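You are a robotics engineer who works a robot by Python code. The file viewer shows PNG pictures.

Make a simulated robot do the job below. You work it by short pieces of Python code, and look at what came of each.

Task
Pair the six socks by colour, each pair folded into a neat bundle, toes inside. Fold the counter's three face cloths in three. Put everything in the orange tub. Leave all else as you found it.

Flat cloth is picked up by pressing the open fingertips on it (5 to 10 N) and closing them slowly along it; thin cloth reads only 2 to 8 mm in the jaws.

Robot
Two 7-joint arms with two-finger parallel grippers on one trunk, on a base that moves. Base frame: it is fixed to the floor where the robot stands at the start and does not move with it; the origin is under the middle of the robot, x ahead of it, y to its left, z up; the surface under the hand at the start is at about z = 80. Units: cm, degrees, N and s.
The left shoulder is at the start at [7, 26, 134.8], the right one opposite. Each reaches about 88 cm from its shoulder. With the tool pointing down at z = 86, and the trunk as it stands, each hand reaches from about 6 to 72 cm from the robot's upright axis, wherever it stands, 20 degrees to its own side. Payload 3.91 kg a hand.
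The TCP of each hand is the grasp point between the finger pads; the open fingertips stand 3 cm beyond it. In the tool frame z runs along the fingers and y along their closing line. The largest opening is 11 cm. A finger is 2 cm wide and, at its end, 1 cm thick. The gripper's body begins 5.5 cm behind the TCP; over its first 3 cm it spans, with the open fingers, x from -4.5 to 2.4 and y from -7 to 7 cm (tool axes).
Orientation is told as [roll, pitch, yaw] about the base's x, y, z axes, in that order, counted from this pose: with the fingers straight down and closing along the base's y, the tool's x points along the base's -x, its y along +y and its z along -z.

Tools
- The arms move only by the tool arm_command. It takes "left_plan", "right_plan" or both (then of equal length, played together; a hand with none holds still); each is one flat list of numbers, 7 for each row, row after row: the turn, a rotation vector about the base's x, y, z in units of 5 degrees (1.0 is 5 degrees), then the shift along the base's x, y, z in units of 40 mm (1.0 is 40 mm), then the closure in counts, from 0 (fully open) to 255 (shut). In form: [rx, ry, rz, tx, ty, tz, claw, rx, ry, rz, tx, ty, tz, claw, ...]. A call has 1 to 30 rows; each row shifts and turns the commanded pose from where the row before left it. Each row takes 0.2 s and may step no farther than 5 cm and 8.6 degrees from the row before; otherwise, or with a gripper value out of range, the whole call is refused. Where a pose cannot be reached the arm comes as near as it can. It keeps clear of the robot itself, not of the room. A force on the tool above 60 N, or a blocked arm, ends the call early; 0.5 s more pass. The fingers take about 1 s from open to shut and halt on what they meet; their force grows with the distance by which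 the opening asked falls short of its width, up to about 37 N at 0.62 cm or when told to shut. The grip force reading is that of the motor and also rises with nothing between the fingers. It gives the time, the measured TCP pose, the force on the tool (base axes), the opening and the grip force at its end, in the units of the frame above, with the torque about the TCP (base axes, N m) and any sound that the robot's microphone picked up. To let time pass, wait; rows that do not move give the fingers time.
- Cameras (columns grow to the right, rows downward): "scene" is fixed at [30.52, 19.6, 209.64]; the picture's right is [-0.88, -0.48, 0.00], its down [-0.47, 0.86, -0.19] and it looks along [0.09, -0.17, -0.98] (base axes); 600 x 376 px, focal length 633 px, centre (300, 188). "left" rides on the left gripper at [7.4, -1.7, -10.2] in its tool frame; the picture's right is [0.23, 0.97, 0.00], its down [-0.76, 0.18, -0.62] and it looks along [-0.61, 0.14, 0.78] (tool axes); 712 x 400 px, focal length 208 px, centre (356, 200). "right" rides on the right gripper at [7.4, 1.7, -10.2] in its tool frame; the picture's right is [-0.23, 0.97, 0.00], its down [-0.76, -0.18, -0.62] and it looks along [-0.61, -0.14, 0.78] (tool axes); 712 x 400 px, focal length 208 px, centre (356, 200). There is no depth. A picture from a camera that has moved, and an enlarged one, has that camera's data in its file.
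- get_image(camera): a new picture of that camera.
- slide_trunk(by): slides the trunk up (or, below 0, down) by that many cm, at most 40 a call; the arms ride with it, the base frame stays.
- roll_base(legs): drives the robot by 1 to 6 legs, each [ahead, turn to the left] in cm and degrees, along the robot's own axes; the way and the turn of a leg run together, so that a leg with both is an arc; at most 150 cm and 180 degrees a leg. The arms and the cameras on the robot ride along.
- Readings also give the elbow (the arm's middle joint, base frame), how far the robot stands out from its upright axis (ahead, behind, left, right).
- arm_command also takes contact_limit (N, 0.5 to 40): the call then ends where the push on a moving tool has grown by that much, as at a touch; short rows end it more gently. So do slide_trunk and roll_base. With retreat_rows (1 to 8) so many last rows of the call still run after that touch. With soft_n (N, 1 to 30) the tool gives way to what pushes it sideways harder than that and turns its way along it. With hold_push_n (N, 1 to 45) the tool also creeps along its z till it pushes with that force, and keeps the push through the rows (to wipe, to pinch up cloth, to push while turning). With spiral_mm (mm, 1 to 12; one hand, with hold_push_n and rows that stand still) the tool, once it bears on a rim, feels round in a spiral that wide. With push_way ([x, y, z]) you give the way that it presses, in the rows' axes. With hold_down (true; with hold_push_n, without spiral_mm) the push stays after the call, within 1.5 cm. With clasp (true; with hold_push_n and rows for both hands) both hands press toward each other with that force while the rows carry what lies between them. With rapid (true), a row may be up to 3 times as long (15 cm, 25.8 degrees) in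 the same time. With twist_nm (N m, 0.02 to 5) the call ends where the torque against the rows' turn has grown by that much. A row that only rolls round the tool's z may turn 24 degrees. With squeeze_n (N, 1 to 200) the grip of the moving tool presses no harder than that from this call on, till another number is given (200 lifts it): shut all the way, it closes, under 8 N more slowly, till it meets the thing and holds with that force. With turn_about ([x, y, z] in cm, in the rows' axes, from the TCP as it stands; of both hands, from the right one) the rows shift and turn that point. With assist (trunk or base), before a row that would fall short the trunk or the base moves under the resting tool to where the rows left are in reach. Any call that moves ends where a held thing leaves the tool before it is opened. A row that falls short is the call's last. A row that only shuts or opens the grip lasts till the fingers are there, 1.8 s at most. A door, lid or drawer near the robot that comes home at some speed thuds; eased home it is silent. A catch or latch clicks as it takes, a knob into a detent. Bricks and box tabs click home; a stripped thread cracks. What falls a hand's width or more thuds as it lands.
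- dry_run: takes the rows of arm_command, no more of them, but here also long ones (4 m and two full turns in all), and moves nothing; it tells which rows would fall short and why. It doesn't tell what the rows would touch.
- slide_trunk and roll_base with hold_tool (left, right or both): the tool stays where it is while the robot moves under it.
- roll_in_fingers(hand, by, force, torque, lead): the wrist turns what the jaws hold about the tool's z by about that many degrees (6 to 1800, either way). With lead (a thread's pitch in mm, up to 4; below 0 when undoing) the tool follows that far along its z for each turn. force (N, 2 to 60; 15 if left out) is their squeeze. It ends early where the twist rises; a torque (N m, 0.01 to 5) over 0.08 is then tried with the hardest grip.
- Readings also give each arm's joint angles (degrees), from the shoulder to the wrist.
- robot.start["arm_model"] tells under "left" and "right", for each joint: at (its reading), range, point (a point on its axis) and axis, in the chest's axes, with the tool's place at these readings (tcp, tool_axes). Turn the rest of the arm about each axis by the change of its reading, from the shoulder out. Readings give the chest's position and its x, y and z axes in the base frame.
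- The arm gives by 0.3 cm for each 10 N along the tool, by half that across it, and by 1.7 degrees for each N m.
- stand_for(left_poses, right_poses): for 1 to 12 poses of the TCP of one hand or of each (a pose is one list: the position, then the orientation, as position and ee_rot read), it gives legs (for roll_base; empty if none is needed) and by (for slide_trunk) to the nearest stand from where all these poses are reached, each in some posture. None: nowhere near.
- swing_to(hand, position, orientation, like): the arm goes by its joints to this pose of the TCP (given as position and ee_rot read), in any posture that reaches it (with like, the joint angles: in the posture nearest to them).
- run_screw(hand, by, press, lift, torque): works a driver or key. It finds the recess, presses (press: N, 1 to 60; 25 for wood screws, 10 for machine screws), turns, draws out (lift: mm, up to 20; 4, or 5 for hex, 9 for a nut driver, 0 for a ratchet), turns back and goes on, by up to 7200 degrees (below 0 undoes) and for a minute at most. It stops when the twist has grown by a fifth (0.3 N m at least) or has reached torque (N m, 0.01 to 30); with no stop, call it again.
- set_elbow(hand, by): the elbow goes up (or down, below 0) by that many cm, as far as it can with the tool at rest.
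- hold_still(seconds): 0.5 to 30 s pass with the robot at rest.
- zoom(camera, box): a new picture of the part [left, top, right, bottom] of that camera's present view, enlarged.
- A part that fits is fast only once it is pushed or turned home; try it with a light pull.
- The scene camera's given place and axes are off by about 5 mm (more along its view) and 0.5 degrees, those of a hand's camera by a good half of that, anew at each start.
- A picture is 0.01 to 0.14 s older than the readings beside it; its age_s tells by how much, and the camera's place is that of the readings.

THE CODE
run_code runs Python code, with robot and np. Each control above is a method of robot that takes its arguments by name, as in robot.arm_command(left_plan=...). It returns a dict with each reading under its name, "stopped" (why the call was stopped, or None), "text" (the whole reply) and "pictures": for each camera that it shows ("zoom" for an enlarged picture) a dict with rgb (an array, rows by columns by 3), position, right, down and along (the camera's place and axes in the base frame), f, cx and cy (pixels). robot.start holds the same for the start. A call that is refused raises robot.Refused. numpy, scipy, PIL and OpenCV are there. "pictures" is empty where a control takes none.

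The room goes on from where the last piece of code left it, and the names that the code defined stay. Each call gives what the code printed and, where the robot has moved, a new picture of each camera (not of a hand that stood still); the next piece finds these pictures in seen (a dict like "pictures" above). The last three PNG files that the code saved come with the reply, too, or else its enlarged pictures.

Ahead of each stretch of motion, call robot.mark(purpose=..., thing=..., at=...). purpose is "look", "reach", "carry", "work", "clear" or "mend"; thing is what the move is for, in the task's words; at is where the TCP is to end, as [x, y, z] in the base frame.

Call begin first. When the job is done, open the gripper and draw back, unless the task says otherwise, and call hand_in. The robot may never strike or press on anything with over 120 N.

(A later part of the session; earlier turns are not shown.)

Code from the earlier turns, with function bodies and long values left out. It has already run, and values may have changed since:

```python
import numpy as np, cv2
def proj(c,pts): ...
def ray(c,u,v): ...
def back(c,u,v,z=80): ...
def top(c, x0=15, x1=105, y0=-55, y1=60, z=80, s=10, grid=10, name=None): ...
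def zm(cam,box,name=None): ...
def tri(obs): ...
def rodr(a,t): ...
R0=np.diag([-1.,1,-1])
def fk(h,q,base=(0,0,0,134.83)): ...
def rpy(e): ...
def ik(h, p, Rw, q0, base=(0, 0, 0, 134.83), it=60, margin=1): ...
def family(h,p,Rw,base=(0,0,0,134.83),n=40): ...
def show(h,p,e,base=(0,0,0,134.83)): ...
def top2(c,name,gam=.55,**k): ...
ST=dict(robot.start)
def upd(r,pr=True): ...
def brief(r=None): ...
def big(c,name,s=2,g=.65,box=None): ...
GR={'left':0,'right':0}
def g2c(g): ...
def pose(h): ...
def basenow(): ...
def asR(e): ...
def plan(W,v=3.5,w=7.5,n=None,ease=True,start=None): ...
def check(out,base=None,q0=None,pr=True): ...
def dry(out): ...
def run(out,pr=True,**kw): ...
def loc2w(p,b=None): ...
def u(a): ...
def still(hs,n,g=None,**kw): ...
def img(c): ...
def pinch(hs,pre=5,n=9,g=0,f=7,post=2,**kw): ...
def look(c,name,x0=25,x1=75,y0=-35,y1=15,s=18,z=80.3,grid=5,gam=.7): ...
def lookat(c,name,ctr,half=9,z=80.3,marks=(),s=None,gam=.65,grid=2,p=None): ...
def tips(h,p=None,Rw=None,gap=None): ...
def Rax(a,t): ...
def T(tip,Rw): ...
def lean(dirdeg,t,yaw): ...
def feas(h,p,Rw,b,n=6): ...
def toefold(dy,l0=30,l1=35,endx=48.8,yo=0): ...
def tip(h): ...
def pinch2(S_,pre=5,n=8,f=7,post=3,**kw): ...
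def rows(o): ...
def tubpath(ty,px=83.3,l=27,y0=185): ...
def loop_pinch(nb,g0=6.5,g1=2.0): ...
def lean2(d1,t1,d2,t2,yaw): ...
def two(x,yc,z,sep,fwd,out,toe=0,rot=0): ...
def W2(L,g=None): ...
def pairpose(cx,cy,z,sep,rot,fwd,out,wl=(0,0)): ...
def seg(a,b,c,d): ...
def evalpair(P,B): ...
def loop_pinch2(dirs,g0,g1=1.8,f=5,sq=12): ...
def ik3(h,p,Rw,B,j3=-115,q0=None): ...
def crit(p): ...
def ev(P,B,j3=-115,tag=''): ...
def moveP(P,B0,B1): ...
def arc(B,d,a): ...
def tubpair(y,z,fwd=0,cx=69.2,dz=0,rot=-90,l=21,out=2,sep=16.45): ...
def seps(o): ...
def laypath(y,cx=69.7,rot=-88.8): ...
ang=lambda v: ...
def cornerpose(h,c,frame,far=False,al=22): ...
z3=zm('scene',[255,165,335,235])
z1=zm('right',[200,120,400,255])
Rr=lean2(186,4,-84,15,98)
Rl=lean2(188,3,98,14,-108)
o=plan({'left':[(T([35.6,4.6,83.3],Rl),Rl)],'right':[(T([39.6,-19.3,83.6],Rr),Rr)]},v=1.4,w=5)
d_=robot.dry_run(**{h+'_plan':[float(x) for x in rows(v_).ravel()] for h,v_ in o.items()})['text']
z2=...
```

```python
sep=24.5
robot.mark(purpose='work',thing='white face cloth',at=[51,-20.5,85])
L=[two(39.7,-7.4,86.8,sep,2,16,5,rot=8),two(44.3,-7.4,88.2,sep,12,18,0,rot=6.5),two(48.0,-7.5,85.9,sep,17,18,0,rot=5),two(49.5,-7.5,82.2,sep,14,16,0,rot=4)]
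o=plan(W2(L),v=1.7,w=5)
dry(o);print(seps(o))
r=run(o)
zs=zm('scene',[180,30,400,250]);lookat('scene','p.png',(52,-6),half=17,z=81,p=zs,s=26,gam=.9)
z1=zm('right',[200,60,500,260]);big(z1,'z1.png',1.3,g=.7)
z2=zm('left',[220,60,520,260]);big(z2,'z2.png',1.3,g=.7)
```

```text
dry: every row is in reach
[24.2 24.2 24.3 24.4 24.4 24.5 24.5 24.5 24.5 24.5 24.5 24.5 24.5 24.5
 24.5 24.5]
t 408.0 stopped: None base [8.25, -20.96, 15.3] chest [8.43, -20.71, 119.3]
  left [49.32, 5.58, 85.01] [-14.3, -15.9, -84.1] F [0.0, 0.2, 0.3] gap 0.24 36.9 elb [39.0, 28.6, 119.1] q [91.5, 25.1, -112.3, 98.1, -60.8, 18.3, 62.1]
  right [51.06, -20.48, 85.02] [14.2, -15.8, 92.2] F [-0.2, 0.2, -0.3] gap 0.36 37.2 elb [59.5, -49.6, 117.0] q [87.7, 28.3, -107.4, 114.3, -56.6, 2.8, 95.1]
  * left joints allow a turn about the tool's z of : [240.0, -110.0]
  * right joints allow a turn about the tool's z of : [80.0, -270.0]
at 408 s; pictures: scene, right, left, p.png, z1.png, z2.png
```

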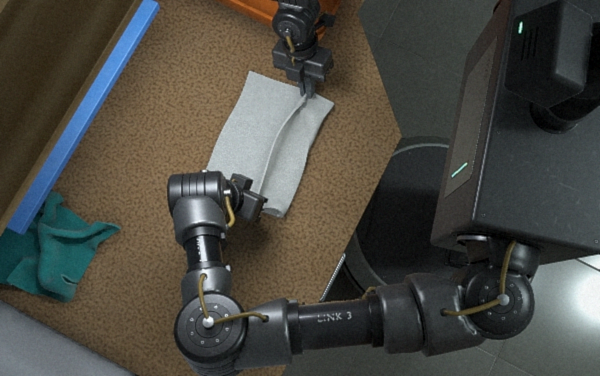

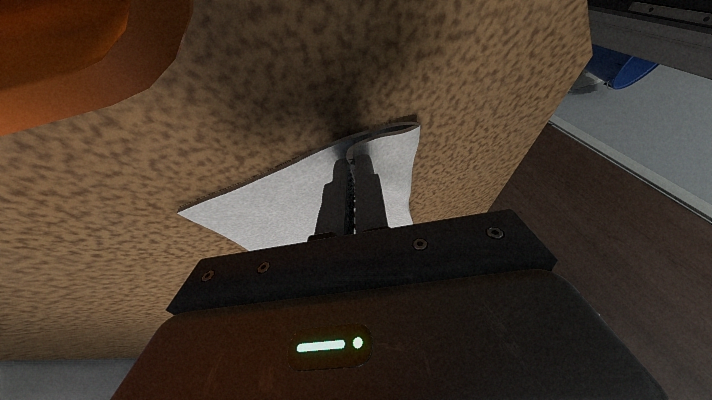

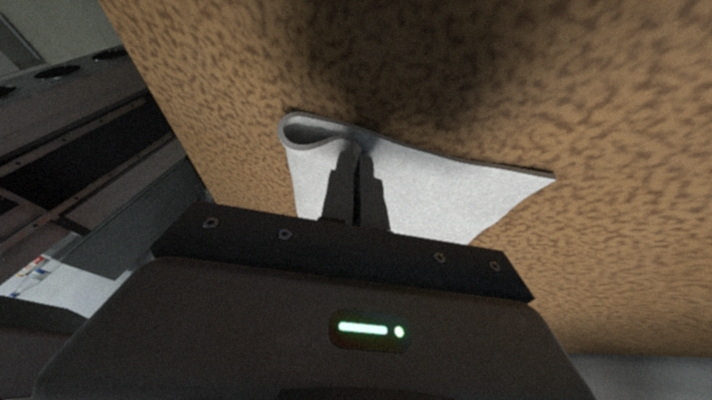

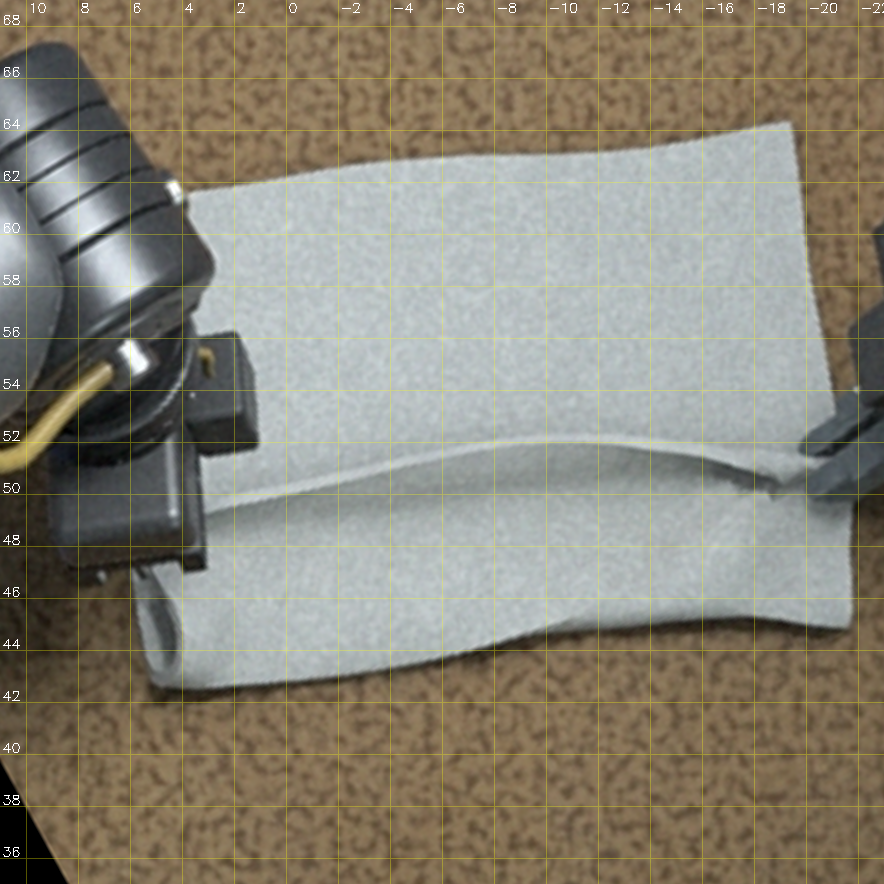

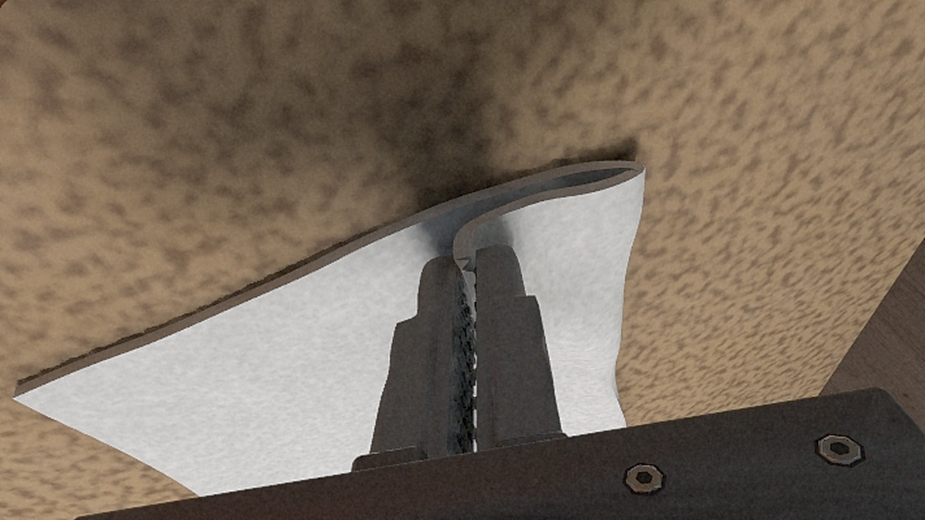

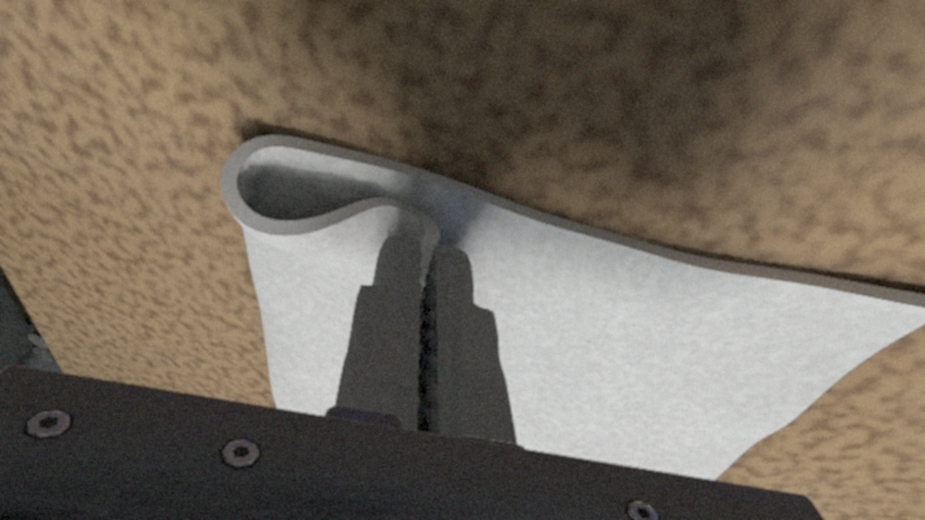

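```python
robot.mark(purpose='clear',thing='white face cloth',at=[55,-20,85])
r=run(plan(W2([two(51.0,-7.4,82.1,sep,11,15,rot=4)],[3.8]),n=4,ease=False),pr=False)
cFL,RFL,dFL=cornerpose('left',[61.0,8.6],9,far=True);cFR,RFR,dFR=cornerpose('right',[64.3,-19.0],7,far=True)
print(cFL,dFL,cFR,dFR)
L2=two(54.2,-7.0,82.0,sep+.3,2,11,-5,rot=5)
robot.mark(purpose='reach',thing='white face cloth',at=[float(x) for x in T(cFR,RFR)])
W={'left':[L2[0]+(3.8,),(T(cFL+[-0.3,0,3.4],RFL),RFL,3.8)],'right':[L2[1]+(3.8,),(T(cFR+[-0.3,0,3.4],RFR),RFR,3.8)]}
o=plan(W,v=1.8,w=5)
check(o);dry(o)
r=run(o)
zs=zm('scene',[180,30,400,250]);lookat('scene','p.png',(53,-6),half=17,z=81,p=zs,s=26,gam=.9)
z1=zm('right',[260,70,460,220]);z2=zm('left',[250,70,450,220])
lookat('right','r2.png',(63,-18),half=5,z=80.5,marks=tips('right',T(cFR,RFR),RFR,3.8),p=z1,s=60)
lookat('left','l2.png',(60,7),half=5,z=80.5,marks=tips('left',T(cFL,RFL),RFL,3.8),p=z2,s=60)
```

```text
[60.05433384  7.53900258 80.9       ] 211 [ 63.09851682 -18.24076474  80.9       ] 165
left rows 9 maxerr 0.02 elbow max [ 42.  28. 121.] min [ 39.  23. 119.] wrist max [ 60.  12. 114.] end q [  95.   16. -112.   80.  -67.   13.   81.]
right rows 9 maxerr 0.02 elbow max [ 60. -43. 121.] min [ 60. -49. 117.] wrist max [ 64. -21. 114.] end q [  94.   18. -109.   92.  -67.    7.  104.]
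dry: every row is in reach
t 411.5 stopped: None base [8.25, -20.96, 15.3] chest [8.45, -20.71, 119.37]
  left [59.87, 7.88, 87.38] [-5.0, -4.4, -58.8] F [-0.2, 0.6, 0.4] gap 3.78 0.1 elb [42.0, 23.7, 120.9] q [94.0, 16.4, -110.6, 80.2, -67.9, 12.7, 80.5]
  right [63.01, -18.41, 87.29] [5.0, -4.0, 74.5] F [-0.4, 0.1, -0.2] gap 3.78 0.1 elb [60.0, -42.8, 120.8] q [93.8, 18.0, -108.9, 91.8, -67.1, 6.9, 104.8]
  * left joints allow a turn about the tool's z of : [270.0, -90.0]
  * right joints allow a turn about the tool's z of : [70.0, -290.0]
at 412 s; pictures: scene, right, left, p.png, r2.png, l2.png
```

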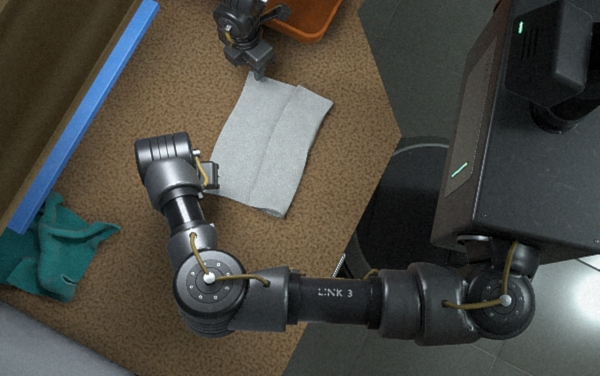

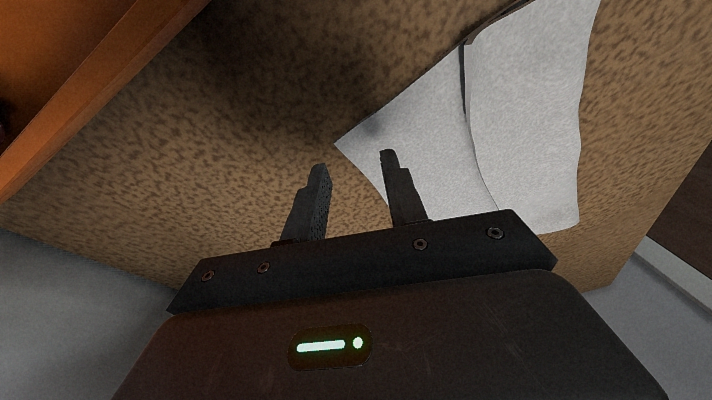

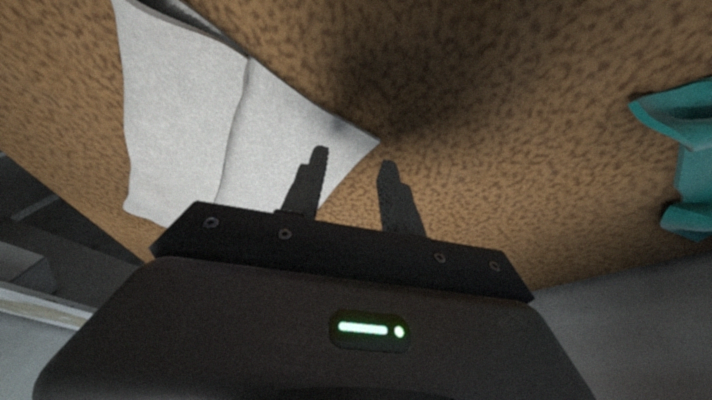

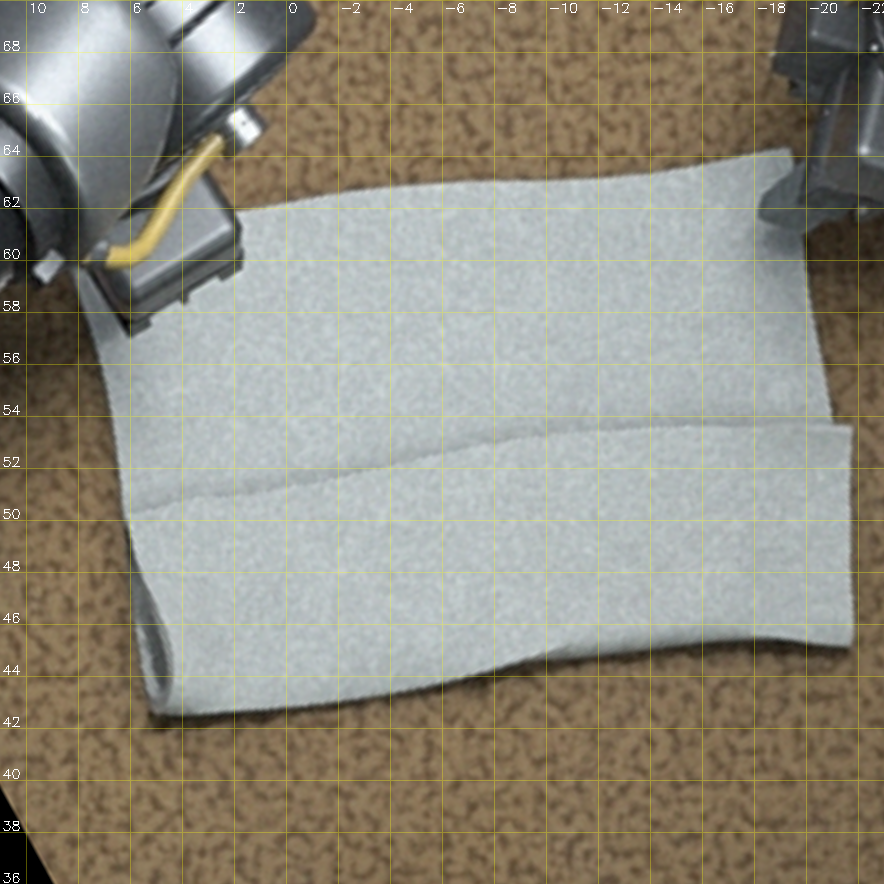

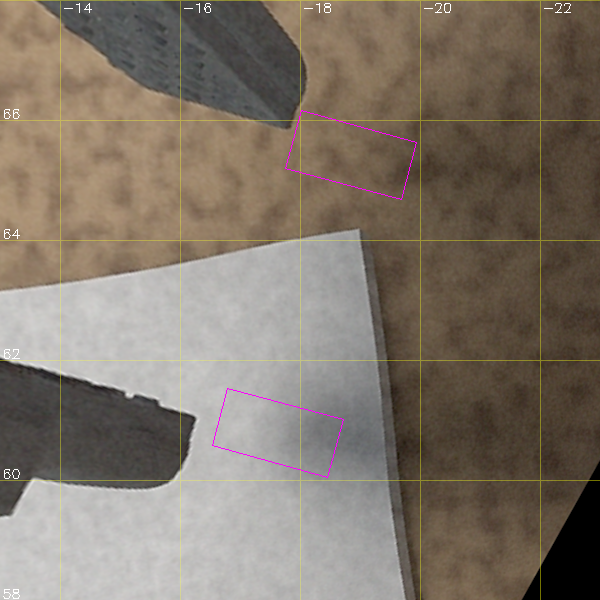

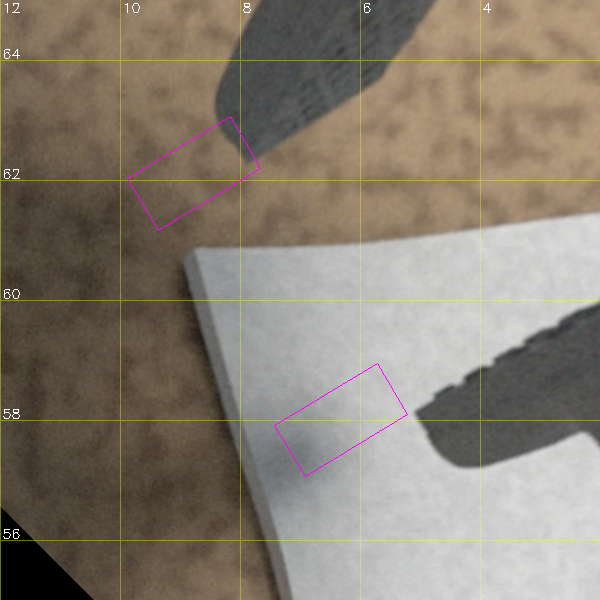

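```python
cFL=cFL+[-0.1,0.1,0];cFR=cFR+[-0.2,0,0]
r=run(plan({'left':[(T(cFL,RFL),RFL,3.8)],'right':[(T(cFR,RFR),RFR,3.8)]},v=2),pr=False)
r=pinch2({'left':1.35*u(dFL),'right':1.35*u(dFR)},pre=4,n=7,f=7,post=3,push_way=[0,0,-1])
tl_,tr_=tip('left'),tip('right');print(tl_,tr_,np.linalg.norm(tl_-tr_))
gaps=(ST['left_finger_gap'],ST['right_finger_gap'])
def fold2path(tl_,tr_,end,rot1,sep):
    c0=(tl_+tr_)/2;rot0=np.degrees(np.arctan2(-(tl_-tr_)[0],(tl_-tr_)[1]));L=[]
    for s_,z,fw,ou,toe in [(.09,83.8,6,9,-14),(.295,86.3,2,14,-5),(.575,86.9,-8,16,0),(.82,85.4,-15,17,0),(1,83.0,-14,16,0)]:
        c=c0[:2]+(np.array(end)-c0[:2])*s_
        L.append(two(c[0],c[1],z,sep,fw,ou,toe,rot=rot0+(rot1-rot0)*s_))
    return L
if min(gaps)>0.15 and max(gaps)<0.9:
    sep=np.linalg.norm(tl_-tr_)+.1
    robot.mark(purpose='work',thing='white face cloth',at=[47.3,-21,85.7])
    o=plan(W2(fold2path(tl_,tr_,(46.9,-7.7),5.7,sep)),v=1.7,w=5);dry(o)
    r=run(o)
zs=zm('scene',[180,30,400,250]);lookat('scene','p.png',(50,-7),half=17,z=81.3,p=zs,s=26,gam=.9)
z1=zm('right',[200,60,500,260]);big(z1,'z1.png',1.3,g=.7)
z2=zm('left',[220,60,520,260]);big(z2,'z2.png',1.3,g=.7)
```

```text
t 415.8 stopped: None base [8.25, -20.96, 15.3] chest [8.39, -20.76, 119.19]
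  left [59.01, 7.12, 83.3] [-4.5, -3.8, -58.9] F [1.8, 0.6, 7.3] gap 0.57 5.1 elb [42.4, 23.1, 118.4] q [90.7, 15.4, -112.8, 80.3, -64.6, 9.4, 81.7]
  right [61.87, -18.22, 83.27] [4.7, -4.0, 74.9] F [3.6, -0.6, 7.5] gap 0.51 6.1 elb [59.9, -42.3, 117.8] q [89.4, 17.2, -109.7, 91.3, -65.2, 2.6, 104.3]
  * left_mean force : [1.98, 0.4, 7.02]
  * right_mean force : [3.47, -0.65, 7.45]
  * left joints allow a turn about the tool's z of : [270.0, -100.0]
  * right joints allow a turn about the tool's z of : [70.0, -290.0]
[58.91083563  6.82870011 80.31582326] [ 61.68700415 -17.95459944  80.28737112] 24.938321078410528
dry: every row is in reach
t 419.1 stopped: None base [8.25, -20.96, 15.3] chest [8.47, -20.73, 119.35]
  left [44.69, 5.53, 85.48] [14.0, -15.7, -85.9] F [-0.4, 0.1, 0.2] gap 0.33 37.4 elb [33.8, 34.3, 117.4] q [88.5, 36.9, -110.7, 129.2, -54.2, -24.5, 74.6]
  right [47.41, -21.09, 85.55] [-14.0, -15.9, 97.7] F [-0.4, 0.7, 0.0] gap 0.51 5.4 elb [60.0, -43.0, 117.5] q [89.0, 18.2, -112.9, 137.3, -68.6, -37.9, 123.7]
  * left joints allow a turn about the tool's z of : [240.0, -90.0]
  * right joints allow a turn about the tool's z of : [50.0, -290.0]
at 419 s; pictures: scene, right, left, p.png, z1.png, z2.png
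```

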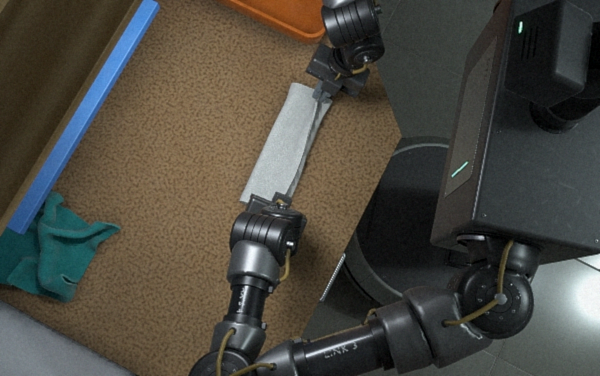

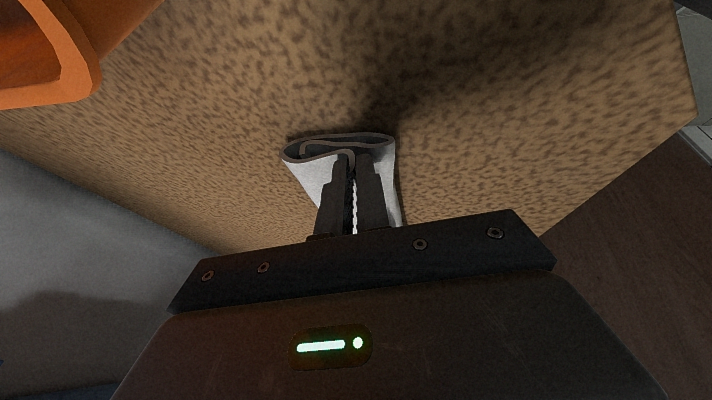

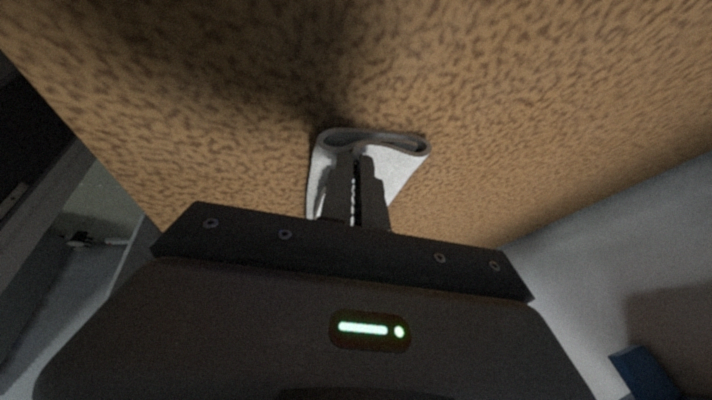

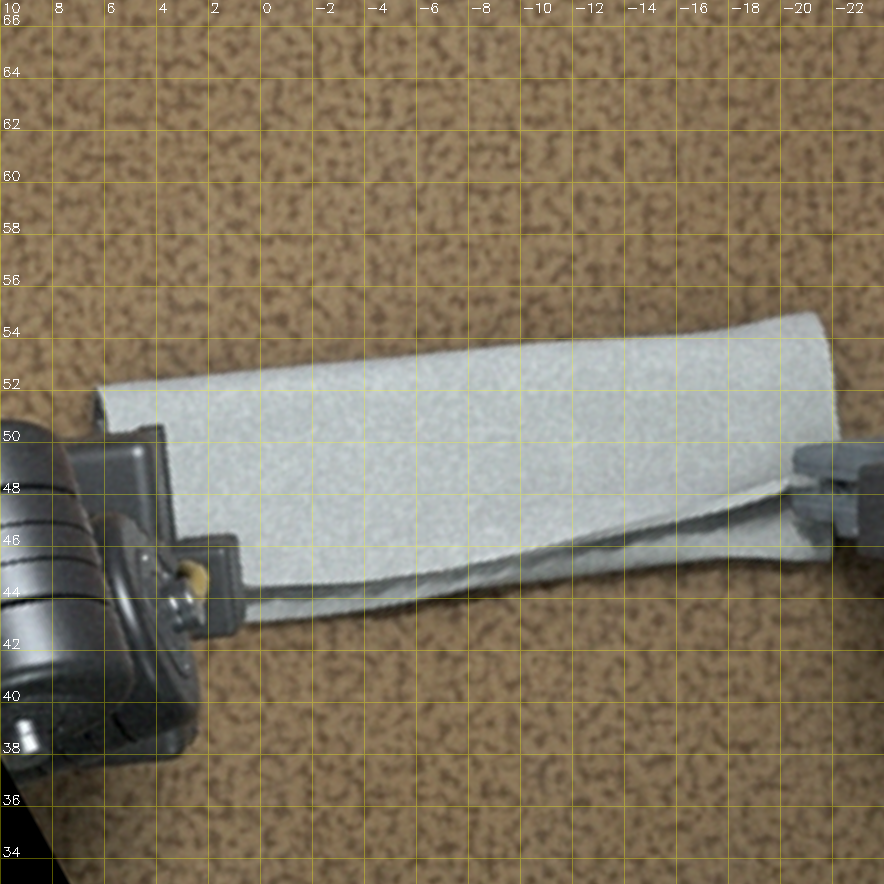

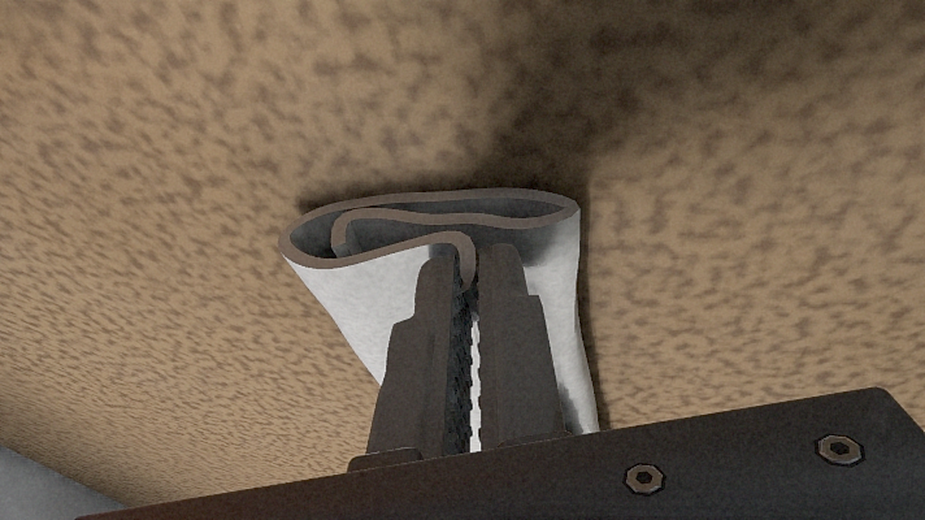

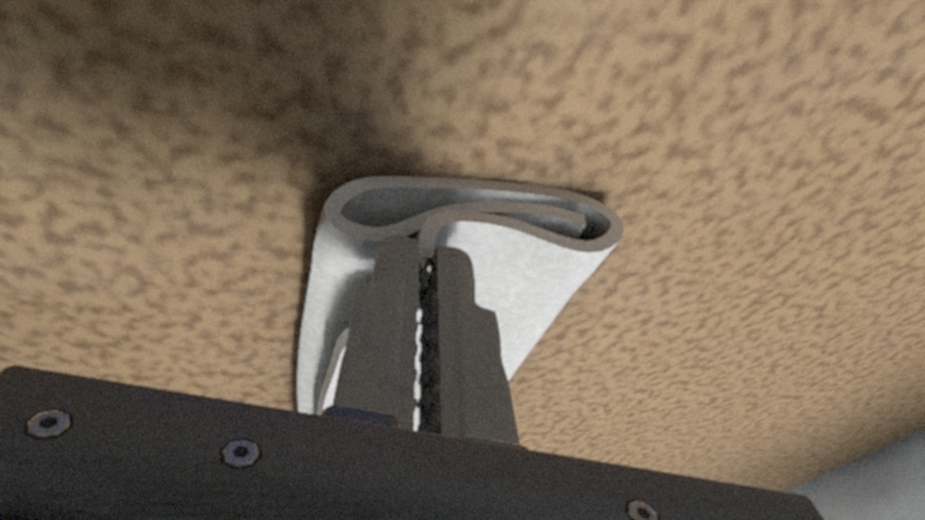

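```python
rot=5.5
robot.mark(purpose='clear',thing='white face cloth',at=[46,-21,86])
r=run(plan(W2([two(45.4,-7.85,83.1,sep,-10,14,rot=rot)],[3.8]),n=4,ease=False),pr=False)
Pb=two(46.5,-7.75,86.2,23,-2,9,rot=rot)
wl=-11*u(90+rot)
Pc=pairpose(51.05,-7.6,85.2,16.5,rot,9,4,wl);Pg=pairpose(51.05,-7.6,81.4,16.5,rot,9,4,wl)
robot.mark(purpose='reach',thing='folded white face cloth',at=[float(x) for x in Pg[1][0]])
o=plan(W2([Pb,Pc],[4.6,5.6]),v=2.2,w=6);dry(o)
r=run(o)
zs=zm('scene',[180,30,400,250]);lookat('scene','p.png',(50,-7),half=17,z=81.3,p=zs,s=26,gam=.9)
z1=zm('right',[240,20,500,230]);z2=zm('left',[210,20,470,230])
lookat('right','r2.png',(50,-16),half=7,z=81.2,marks=tips('right',*Pg[1],5.6),p=z1,s=45)
lookat('left','l2.png',(48,1),half=7,z=81.2,marks=tips('left',*Pg[0],5.6),p=z2,s=45)
```

```text
dry: every row is in reach
t 422.2 stopped: None base [8.25, -20.96, 15.3] chest [8.42, -20.64, 119.31]
  left [50.78, 0.33, 88.12] [-8.9, 7.1, -84.9] F [-0.2, 0.3, 0.0] gap 5.61 0.0 elb [44.6, 16.2, 124.4] q [99.8, 4.2, -116.5, 97.6, -71.7, 14.2, 81.4]
  right [52.3, -16.48, 88.13] [9.2, -14.4, 94.4] F [-0.3, 0.3, -0.2] gap 5.58 0.0 elb [60.0, -45.3, 119.7] q [91.8, 21.8, -105.4, 112.4, -59.9, 2.6, 99.4]
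  * left joints allow a turn about the tool's z of : [260.0, -90.0]
  * right joints allow a turn about the tool's z of : [70.0, -280.0]
at 422 s; pictures: scene, right, left, p.png, r2.png, l2.png
```

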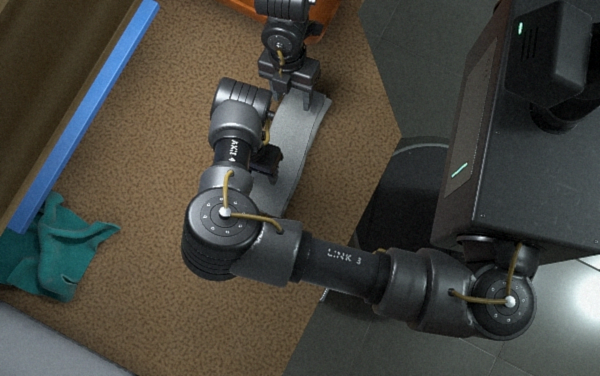

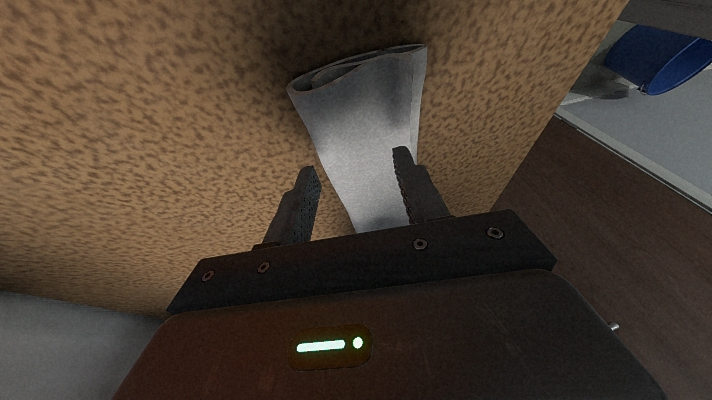

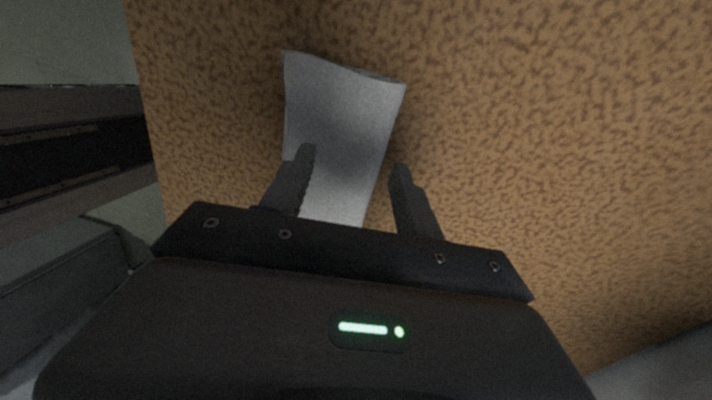

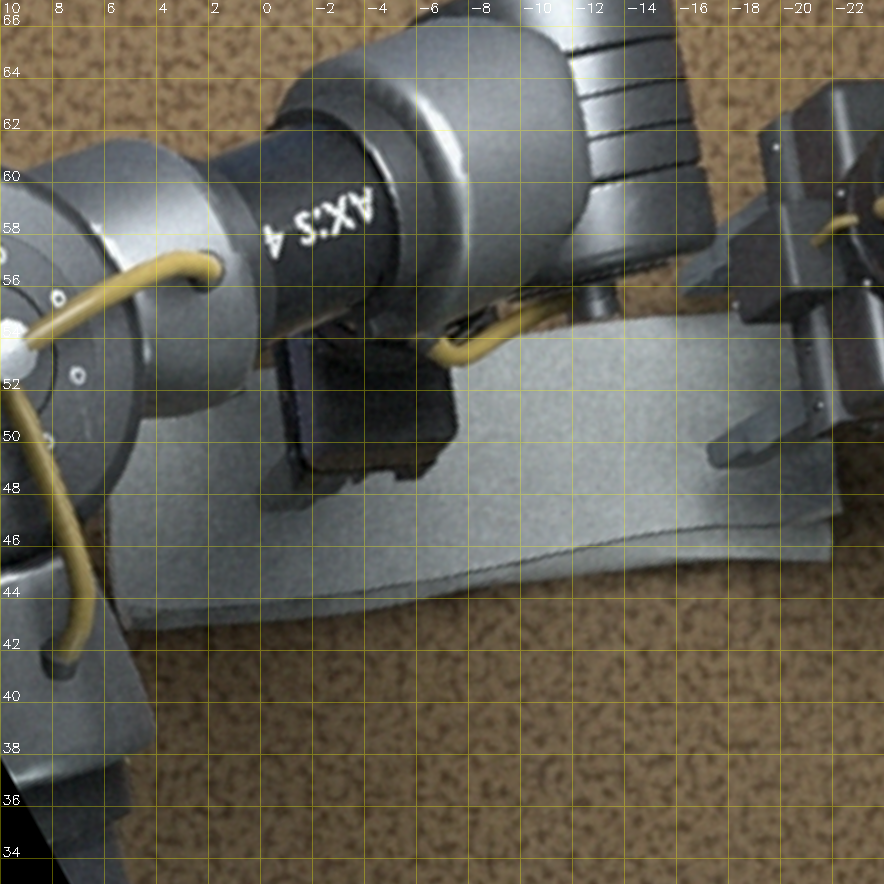

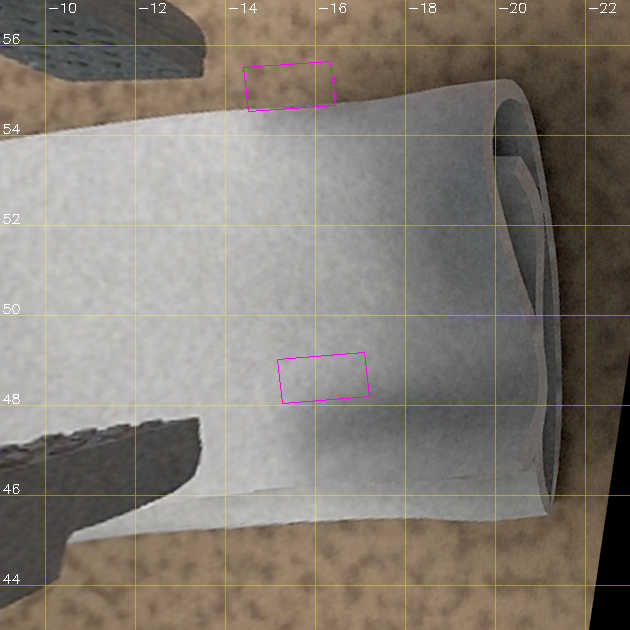

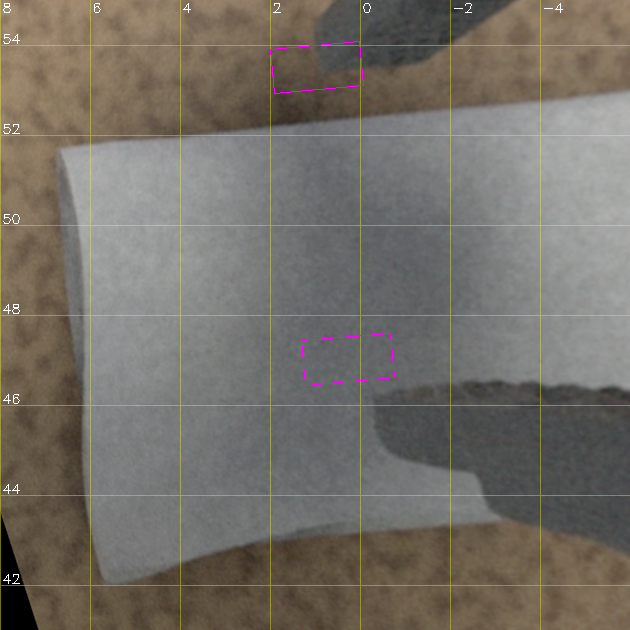

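```python
rot=7.2;wl=-11*u(90+rot)
Pm=pairpose(51.3,-7.6,83.6,16.5,rot,9,4,wl);Pg=pairpose(51.3,-7.6,81.4,16.5,rot,9,4,wl)
r=run(plan(W2([Pm,Pg],[5.6,5.6]),v=1.6),pr=False)
r=loop_pinch2({'left':180+rot,'right':180+rot},5.6)
print(tip('left'),tip('right'),np.linalg.norm(tip('left')-tip('right')))
z1=zm('right',[240,20,500,230]);big(z1,'z1.png',1.2,g=.7)
z2=zm('left',[210,20,470,230]);big(z2,'z2.png',1.2,g=.7)
B0=basenow();y=-43.6
for d,a in [(0,-41),(1,-43),(2,-41)]:
    B1=arc(B0,d,a);print('base',np.round(B1,1))
    Pin=tubpair(y+4.3,94.5,0,cx=59.5,dz=.5,rot=-92)
    ev(moveP(Pin,B1,B0),B0,-120,tag='pre ');print('    pre tips',[ (p+(Rw@R0)[:,2]*3).round(1) for p,Rw in moveP(Pin,B1,B0)])
    ev(Pin,B1,-120,tag='in  ')
    ev(tubpair(y+4.3,93.5,0,dz=1,rot=-92),B1,-123,tag='ovr1')
    ev(tubpair(y,83,0,dz=1.6,cx=69.6,rot=-92),B1,-123,tag='down')
```

```text
stopped in row 10 (left hand): the held thing left the tool; the commanded pose is now the measured one
[48.51529272  0.19679044 80.82942321] [ 50.69307821 -16.03963506  80.98470031] 16.382563096474794
base [  8.4 -20.7 -25.7 119.3]
pre  err 0.0 2.3 gap 13.9 Lq [ 111.    1. -120.   85.  -69.    5.   16.] Lelb [ 43.  14. 131.] 68.4 LJ5 [ 58.  -3. 123.] 78.4 Rq2 5.0 Rq7 169.0
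    pre tips [array([65.5,  3.9, 94.8]), array([52.8, -6.4, 94.2])]
in   err 0.0 2.3 gap 13.9 Lq [ 111.    1. -120.   85.  -69.    5.   16.] Lelb [ 58. -18. 131.] 82.5 LJ5 [ 57. -39. 123.] 78.1 Rq2 5.0 Rq7 169.0
ovr1 err 0.0 0.0 gap 15.3 Lq [ 105.    0. -123.   60.  -67.   10.   -5.] Lelb [ 58. -19. 128.] 81.3 LJ5 [ 66. -40. 122.] 86.6 Rq2 -7.0 Rq7 169.0
down err 0.0 0.0 gap 13.4 Lq [  89.  -11. -123.   31.  -65.    9.  -18.] Lelb [ 55. -25. 117.] 72.5 LJ5 [ 67. -44. 111.] 82.3 Rq2 -2.0 Rq7 157.0
base [  9.4 -20.8 -27.7 119.3]
pre  err 0.0 2.3 gap 14.0 Lq [ 112.    4. -120.   90.  -69.    4.   20.] Lelb [ 43.  15. 132.] 68.1 LJ5 [ 56.  -1. 123.] 77.1 Rq2 4.0 Rq7 169.0
    pre tips [array([63.9,  5.3, 94.8]), array([51.5, -5.5, 94.2])]
in   err 0.0 2.3 gap 14.0 Lq [ 112.    4. -120.   90.  -69.    4.   20.] Lelb [ 59. -18. 132.] 84.5 LJ5 [ 58. -39. 123.] 78.3 Rq2 4.0 Rq7 169.0
ovr1 err 0.0 0.0 gap 16.0 Lq [ 107.    4. -123.   67.  -67.    8.   -1.] Lelb [ 60. -18. 128.] 83.9 LJ5 [ 67. -40. 122.] 86.9 Rq2 -9.0 Rq7 169.0
down err 0.0 0.0 gap 15.0 Lq [  92.   -5. -123.   45.  -64.    5.   -9.] Lelb [ 58. -24. 119.] 76.9 LJ5 [ 67. -44. 112.] 82.8 Rq2 -4.0 Rq7 157.0
base [ 10.4 -20.9 -25.7 119.3]
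pre  err 0.0 3.2 gap 13.4 Lq [ 112.    1. -120.   89.  -68.    5.   20.] Lelb [ 43.  13. 132.] 68.6 LJ5 [ 56.  -4. 123.] 76.8 Rq2 7.0 Rq7 169.0
    pre tips [array([64. ,  2.8, 94.8]), array([51.2, -7.5, 94.2])]
in   err 0.0 3.2 gap 13.4 Lq [ 112.    1. -120.   89.  -68.    5.   20.] Lelb [ 59. -18. 132.] 84.4 LJ5 [ 57. -39. 123.] 78.2 Rq2 7.0 Rq7 169.0
ovr1 err 0.0 0.0 gap 15.5 Lq [ 107.    1. -123.   66.  -67.    9.   -0.] Lelb [ 60. -18. 129.] 83.8 LJ5 [ 67. -40. 122.] 86.8 Rq2 -4.0 Rq7 169.0
down err 0.0 0.0 gap 14.6 Lq [  92.   -8. -123.   43.  -64.    6.   -9.] Lelb [ 58. -24. 119.] 76.7 LJ5 [ 67. -44. 112.] 82.8 Rq2 -1.0 Rq7 160.0
at 426 s; pictures: scene, right, left, z1.png, z2.png
```

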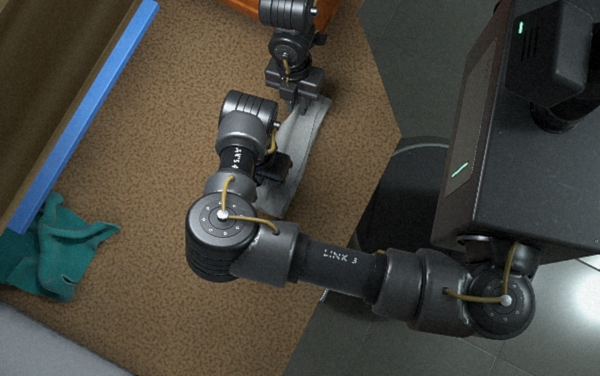

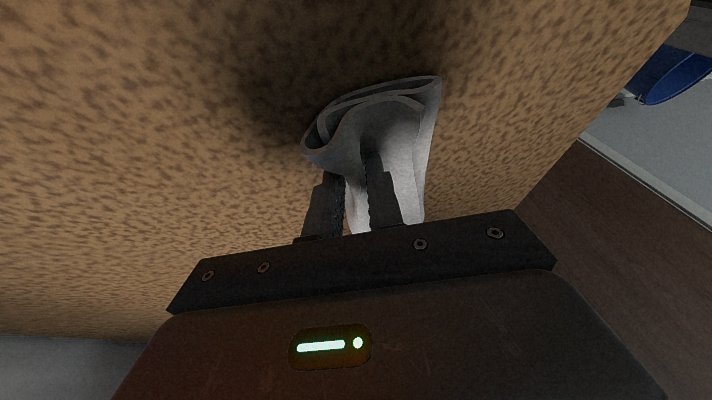

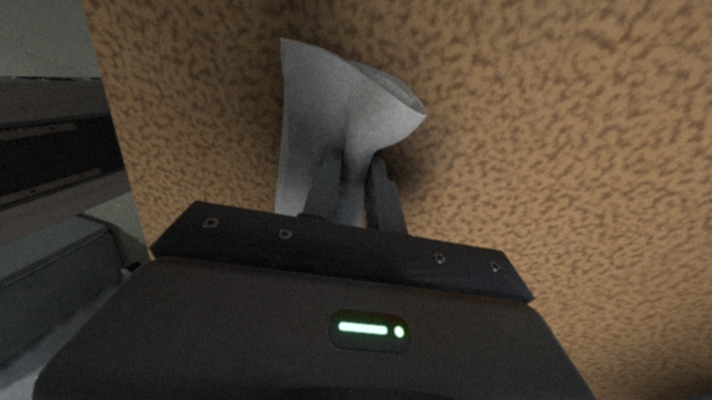

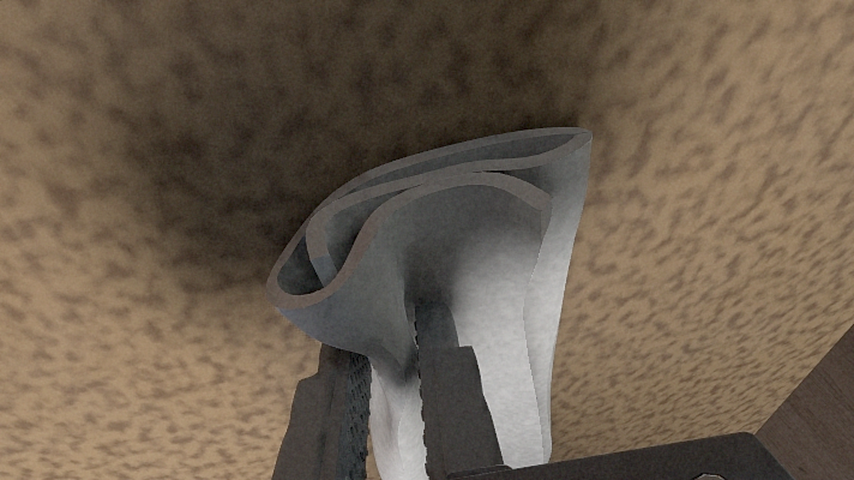

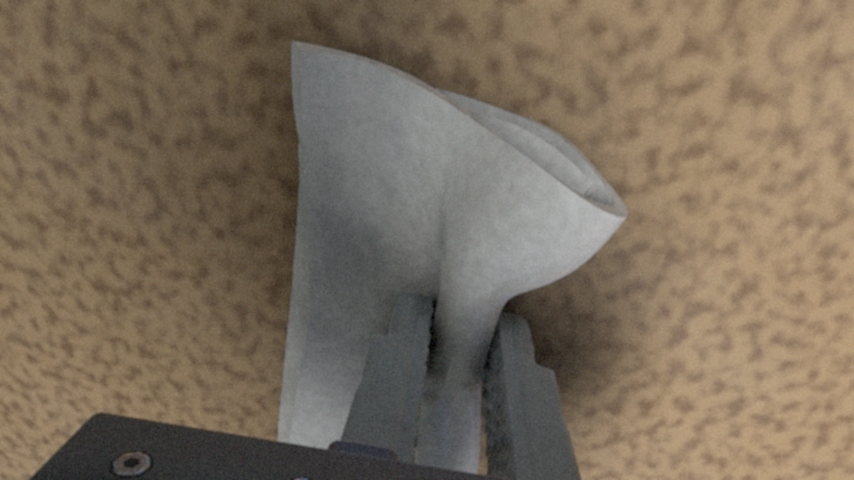

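```python
d_=u(180+rot);A=np.zeros((5,7));A[:,6]=255;A[:3,3:6]=np.array([d_[0]*.3,d_[1]*.3,0.05])/3/4
pl2=[float(x) for x in A.ravel()]
r=upd(robot.arm_command(left_plan=pl2,right_plan=pl2,squeeze_n=12));GR['left']=GR['right']=255
print(tip('left'),tip('right'),np.linalg.norm(tip('left')-tip('right')))
z1=zm('right',[240,20,500,230]);big(z1,'z1.png',1.2,g=.7)
z2=zm('left',[210,20,470,230]);big(z2,'z2.png',1.2,g=.7)
B0=basenow()
for d,a in [(0,-45),(0,-48)]:
    B1=arc(B0,d,a);print('base',np.round(B1,1))
    Pin=tubpair(y+3.5,94.5,0,cx=59.5,dz=.5,rot=-85)
    ev(moveP(Pin,B1,B0),B0,-120,tag='pre ');print('    pre tips',[ (p+(Rw@R0)[:,2]*3).round(1) for p,Rw in moveP(Pin,B1,B0)])
    ev(Pin,B1,-120,tag='in  ')
    ev(tubpair(y+4.3,93.5,0,dz=1,rot=-90),B1,-123,tag='ovr1')
    ev(tubpair(y+4,88.3,0,dz=2,rot=-92),B1,-123,tag='ovr2')
    ev(tubpair(y,83,0,dz=1.6,cx=69.6,rot=-92),B1,-123,tag='down')
```

```text
t 427.4 stopped: None base [8.25, -20.96, 15.3] chest [8.44, -20.72, 119.3]
  left [48.72, -0.13, 83.8] [-9.1, 6.7, -83.9] F [1.4, -0.3, 2.6] gap 1.71 10.6 elb [44.8, 16.5, 120.8] q [94.4, 4.6, -117.5, 99.1, -70.1, 8.7, 84.3]
  right [50.98, -16.77, 83.94] [8.9, -15.8, 95.8] F [0.4, 0.8, 2.9] gap 0.99 9.6 elb [59.9, -45.5, 116.3] q [86.8, 22.0, -107.7, 112.1, -56.6, -2.9, 95.6]
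  * left_mean force : [1.58, -0.24, 2.59]
  * right_mean force : [0.58, 1.17, 3.04]
  * left joints allow a turn about the tool's z of : [260.0, -90.0]
  * right joints allow a turn about the tool's z of : [80.0, -270.0]
[48.2114867   0.16323048 80.85798876] [ 50.43669184 -16.01402881  81.08810172] 16.331203507031965
base [  8.4 -20.7 -29.7 119.3]
pre  err 0.0 0.0 gap 15.9 Lq [ 111.    7. -120.   91.  -70.    3.   27.] Lelb [ 42.  18. 132.] 67.5 LJ5 [ 56.   1. 123.] 77.0 Rq2 -0.0 Rq7 169.0
    pre tips [array([63.5,  8. , 94.8]), array([53. , -4.6, 94.2])]
in   err 0.0 0.0 gap 15.9 Lq [ 111.    7. -120.   91.  -70.    3.   27.] Lelb [ 60. -18. 132.] 84.6 LJ5 [ 58. -39. 123.] 78.4 Rq2 -0.0 Rq7 169.0
ovr1 err 0.0 0.0 gap 16.1 Lq [ 107.    7. -123.   68.  -67.    7.    1.] Lelb [ 60. -18. 129.] 84.0 LJ5 [ 67. -39. 122.] 87.1 Rq2 -12.0 Rq7 166.0
ovr2 err 0.0 0.0 gap 16.3 Lq [ 101.    6. -123.   65.  -65.    4.   -1.] Lelb [ 61. -19. 125.] 82.6 LJ5 [ 67. -40. 117.] 85.3 Rq2 -12.0 Rq7 164.0
down err 0.0 0.0 gap 15.4 Lq [  92.   -2. -123.   46.  -64.    5.   -9.] Lelb [ 58. -24. 119.] 77.1 LJ5 [ 67. -44. 112.] 82.9 Rq2 -7.0 Rq7 155.0
base [  8.4 -20.7 -32.7 119.3]
pre  err 0.0 0.0 gap 15.9 Lq [ 112.   11. -120.   95.  -71.    2.   29.] Lelb [ 41.  20. 132.] 66.5 LJ5 [ 55.   4. 123.] 76.0 Rq2 -6.0 Rq7 169.0
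    pre tips [array([62. , 10.8, 94.8]), array([52.1, -2.3, 94.2])]
in   err 0.0 0.0 gap 15.9 Lq [ 112.   11. -120.   95.  -71.    2.   29.] Lelb [ 61. -18. 132.] 86.0 LJ5 [ 58. -39. 123.] 78.6 Rq2 -6.0 Rq7 169.0
ovr1 err 0.0 0.0 gap 16.1 Lq [ 108.   12. -123.   73.  -68.    6.    4.] Lelb [ 62. -18. 129.] 85.7 LJ5 [ 67. -39. 122.] 87.4 Rq2 -16.0 Rq7 164.0
ovr2 err 0.0 0.0 gap 16.3 Lq [ 102.   11. -123.   71.  -66.    2.    1.] Lelb [ 62. -19. 126.] 84.4 LJ5 [ 67. -40. 117.] 85.6 Rq2 -16.0 Rq7 162.0
down err 0.0 0.0 gap 16.2 Lq [  94.    3. -123.   54.  -64.    3.   -5.] Lelb [ 60. -23. 120.] 79.6 LJ5 [ 68. -44. 112.] 83.2 Rq2 -11.0 Rq7 153.0
at 427 s; pictures: scene, right, left, z1.png, z2.png
```

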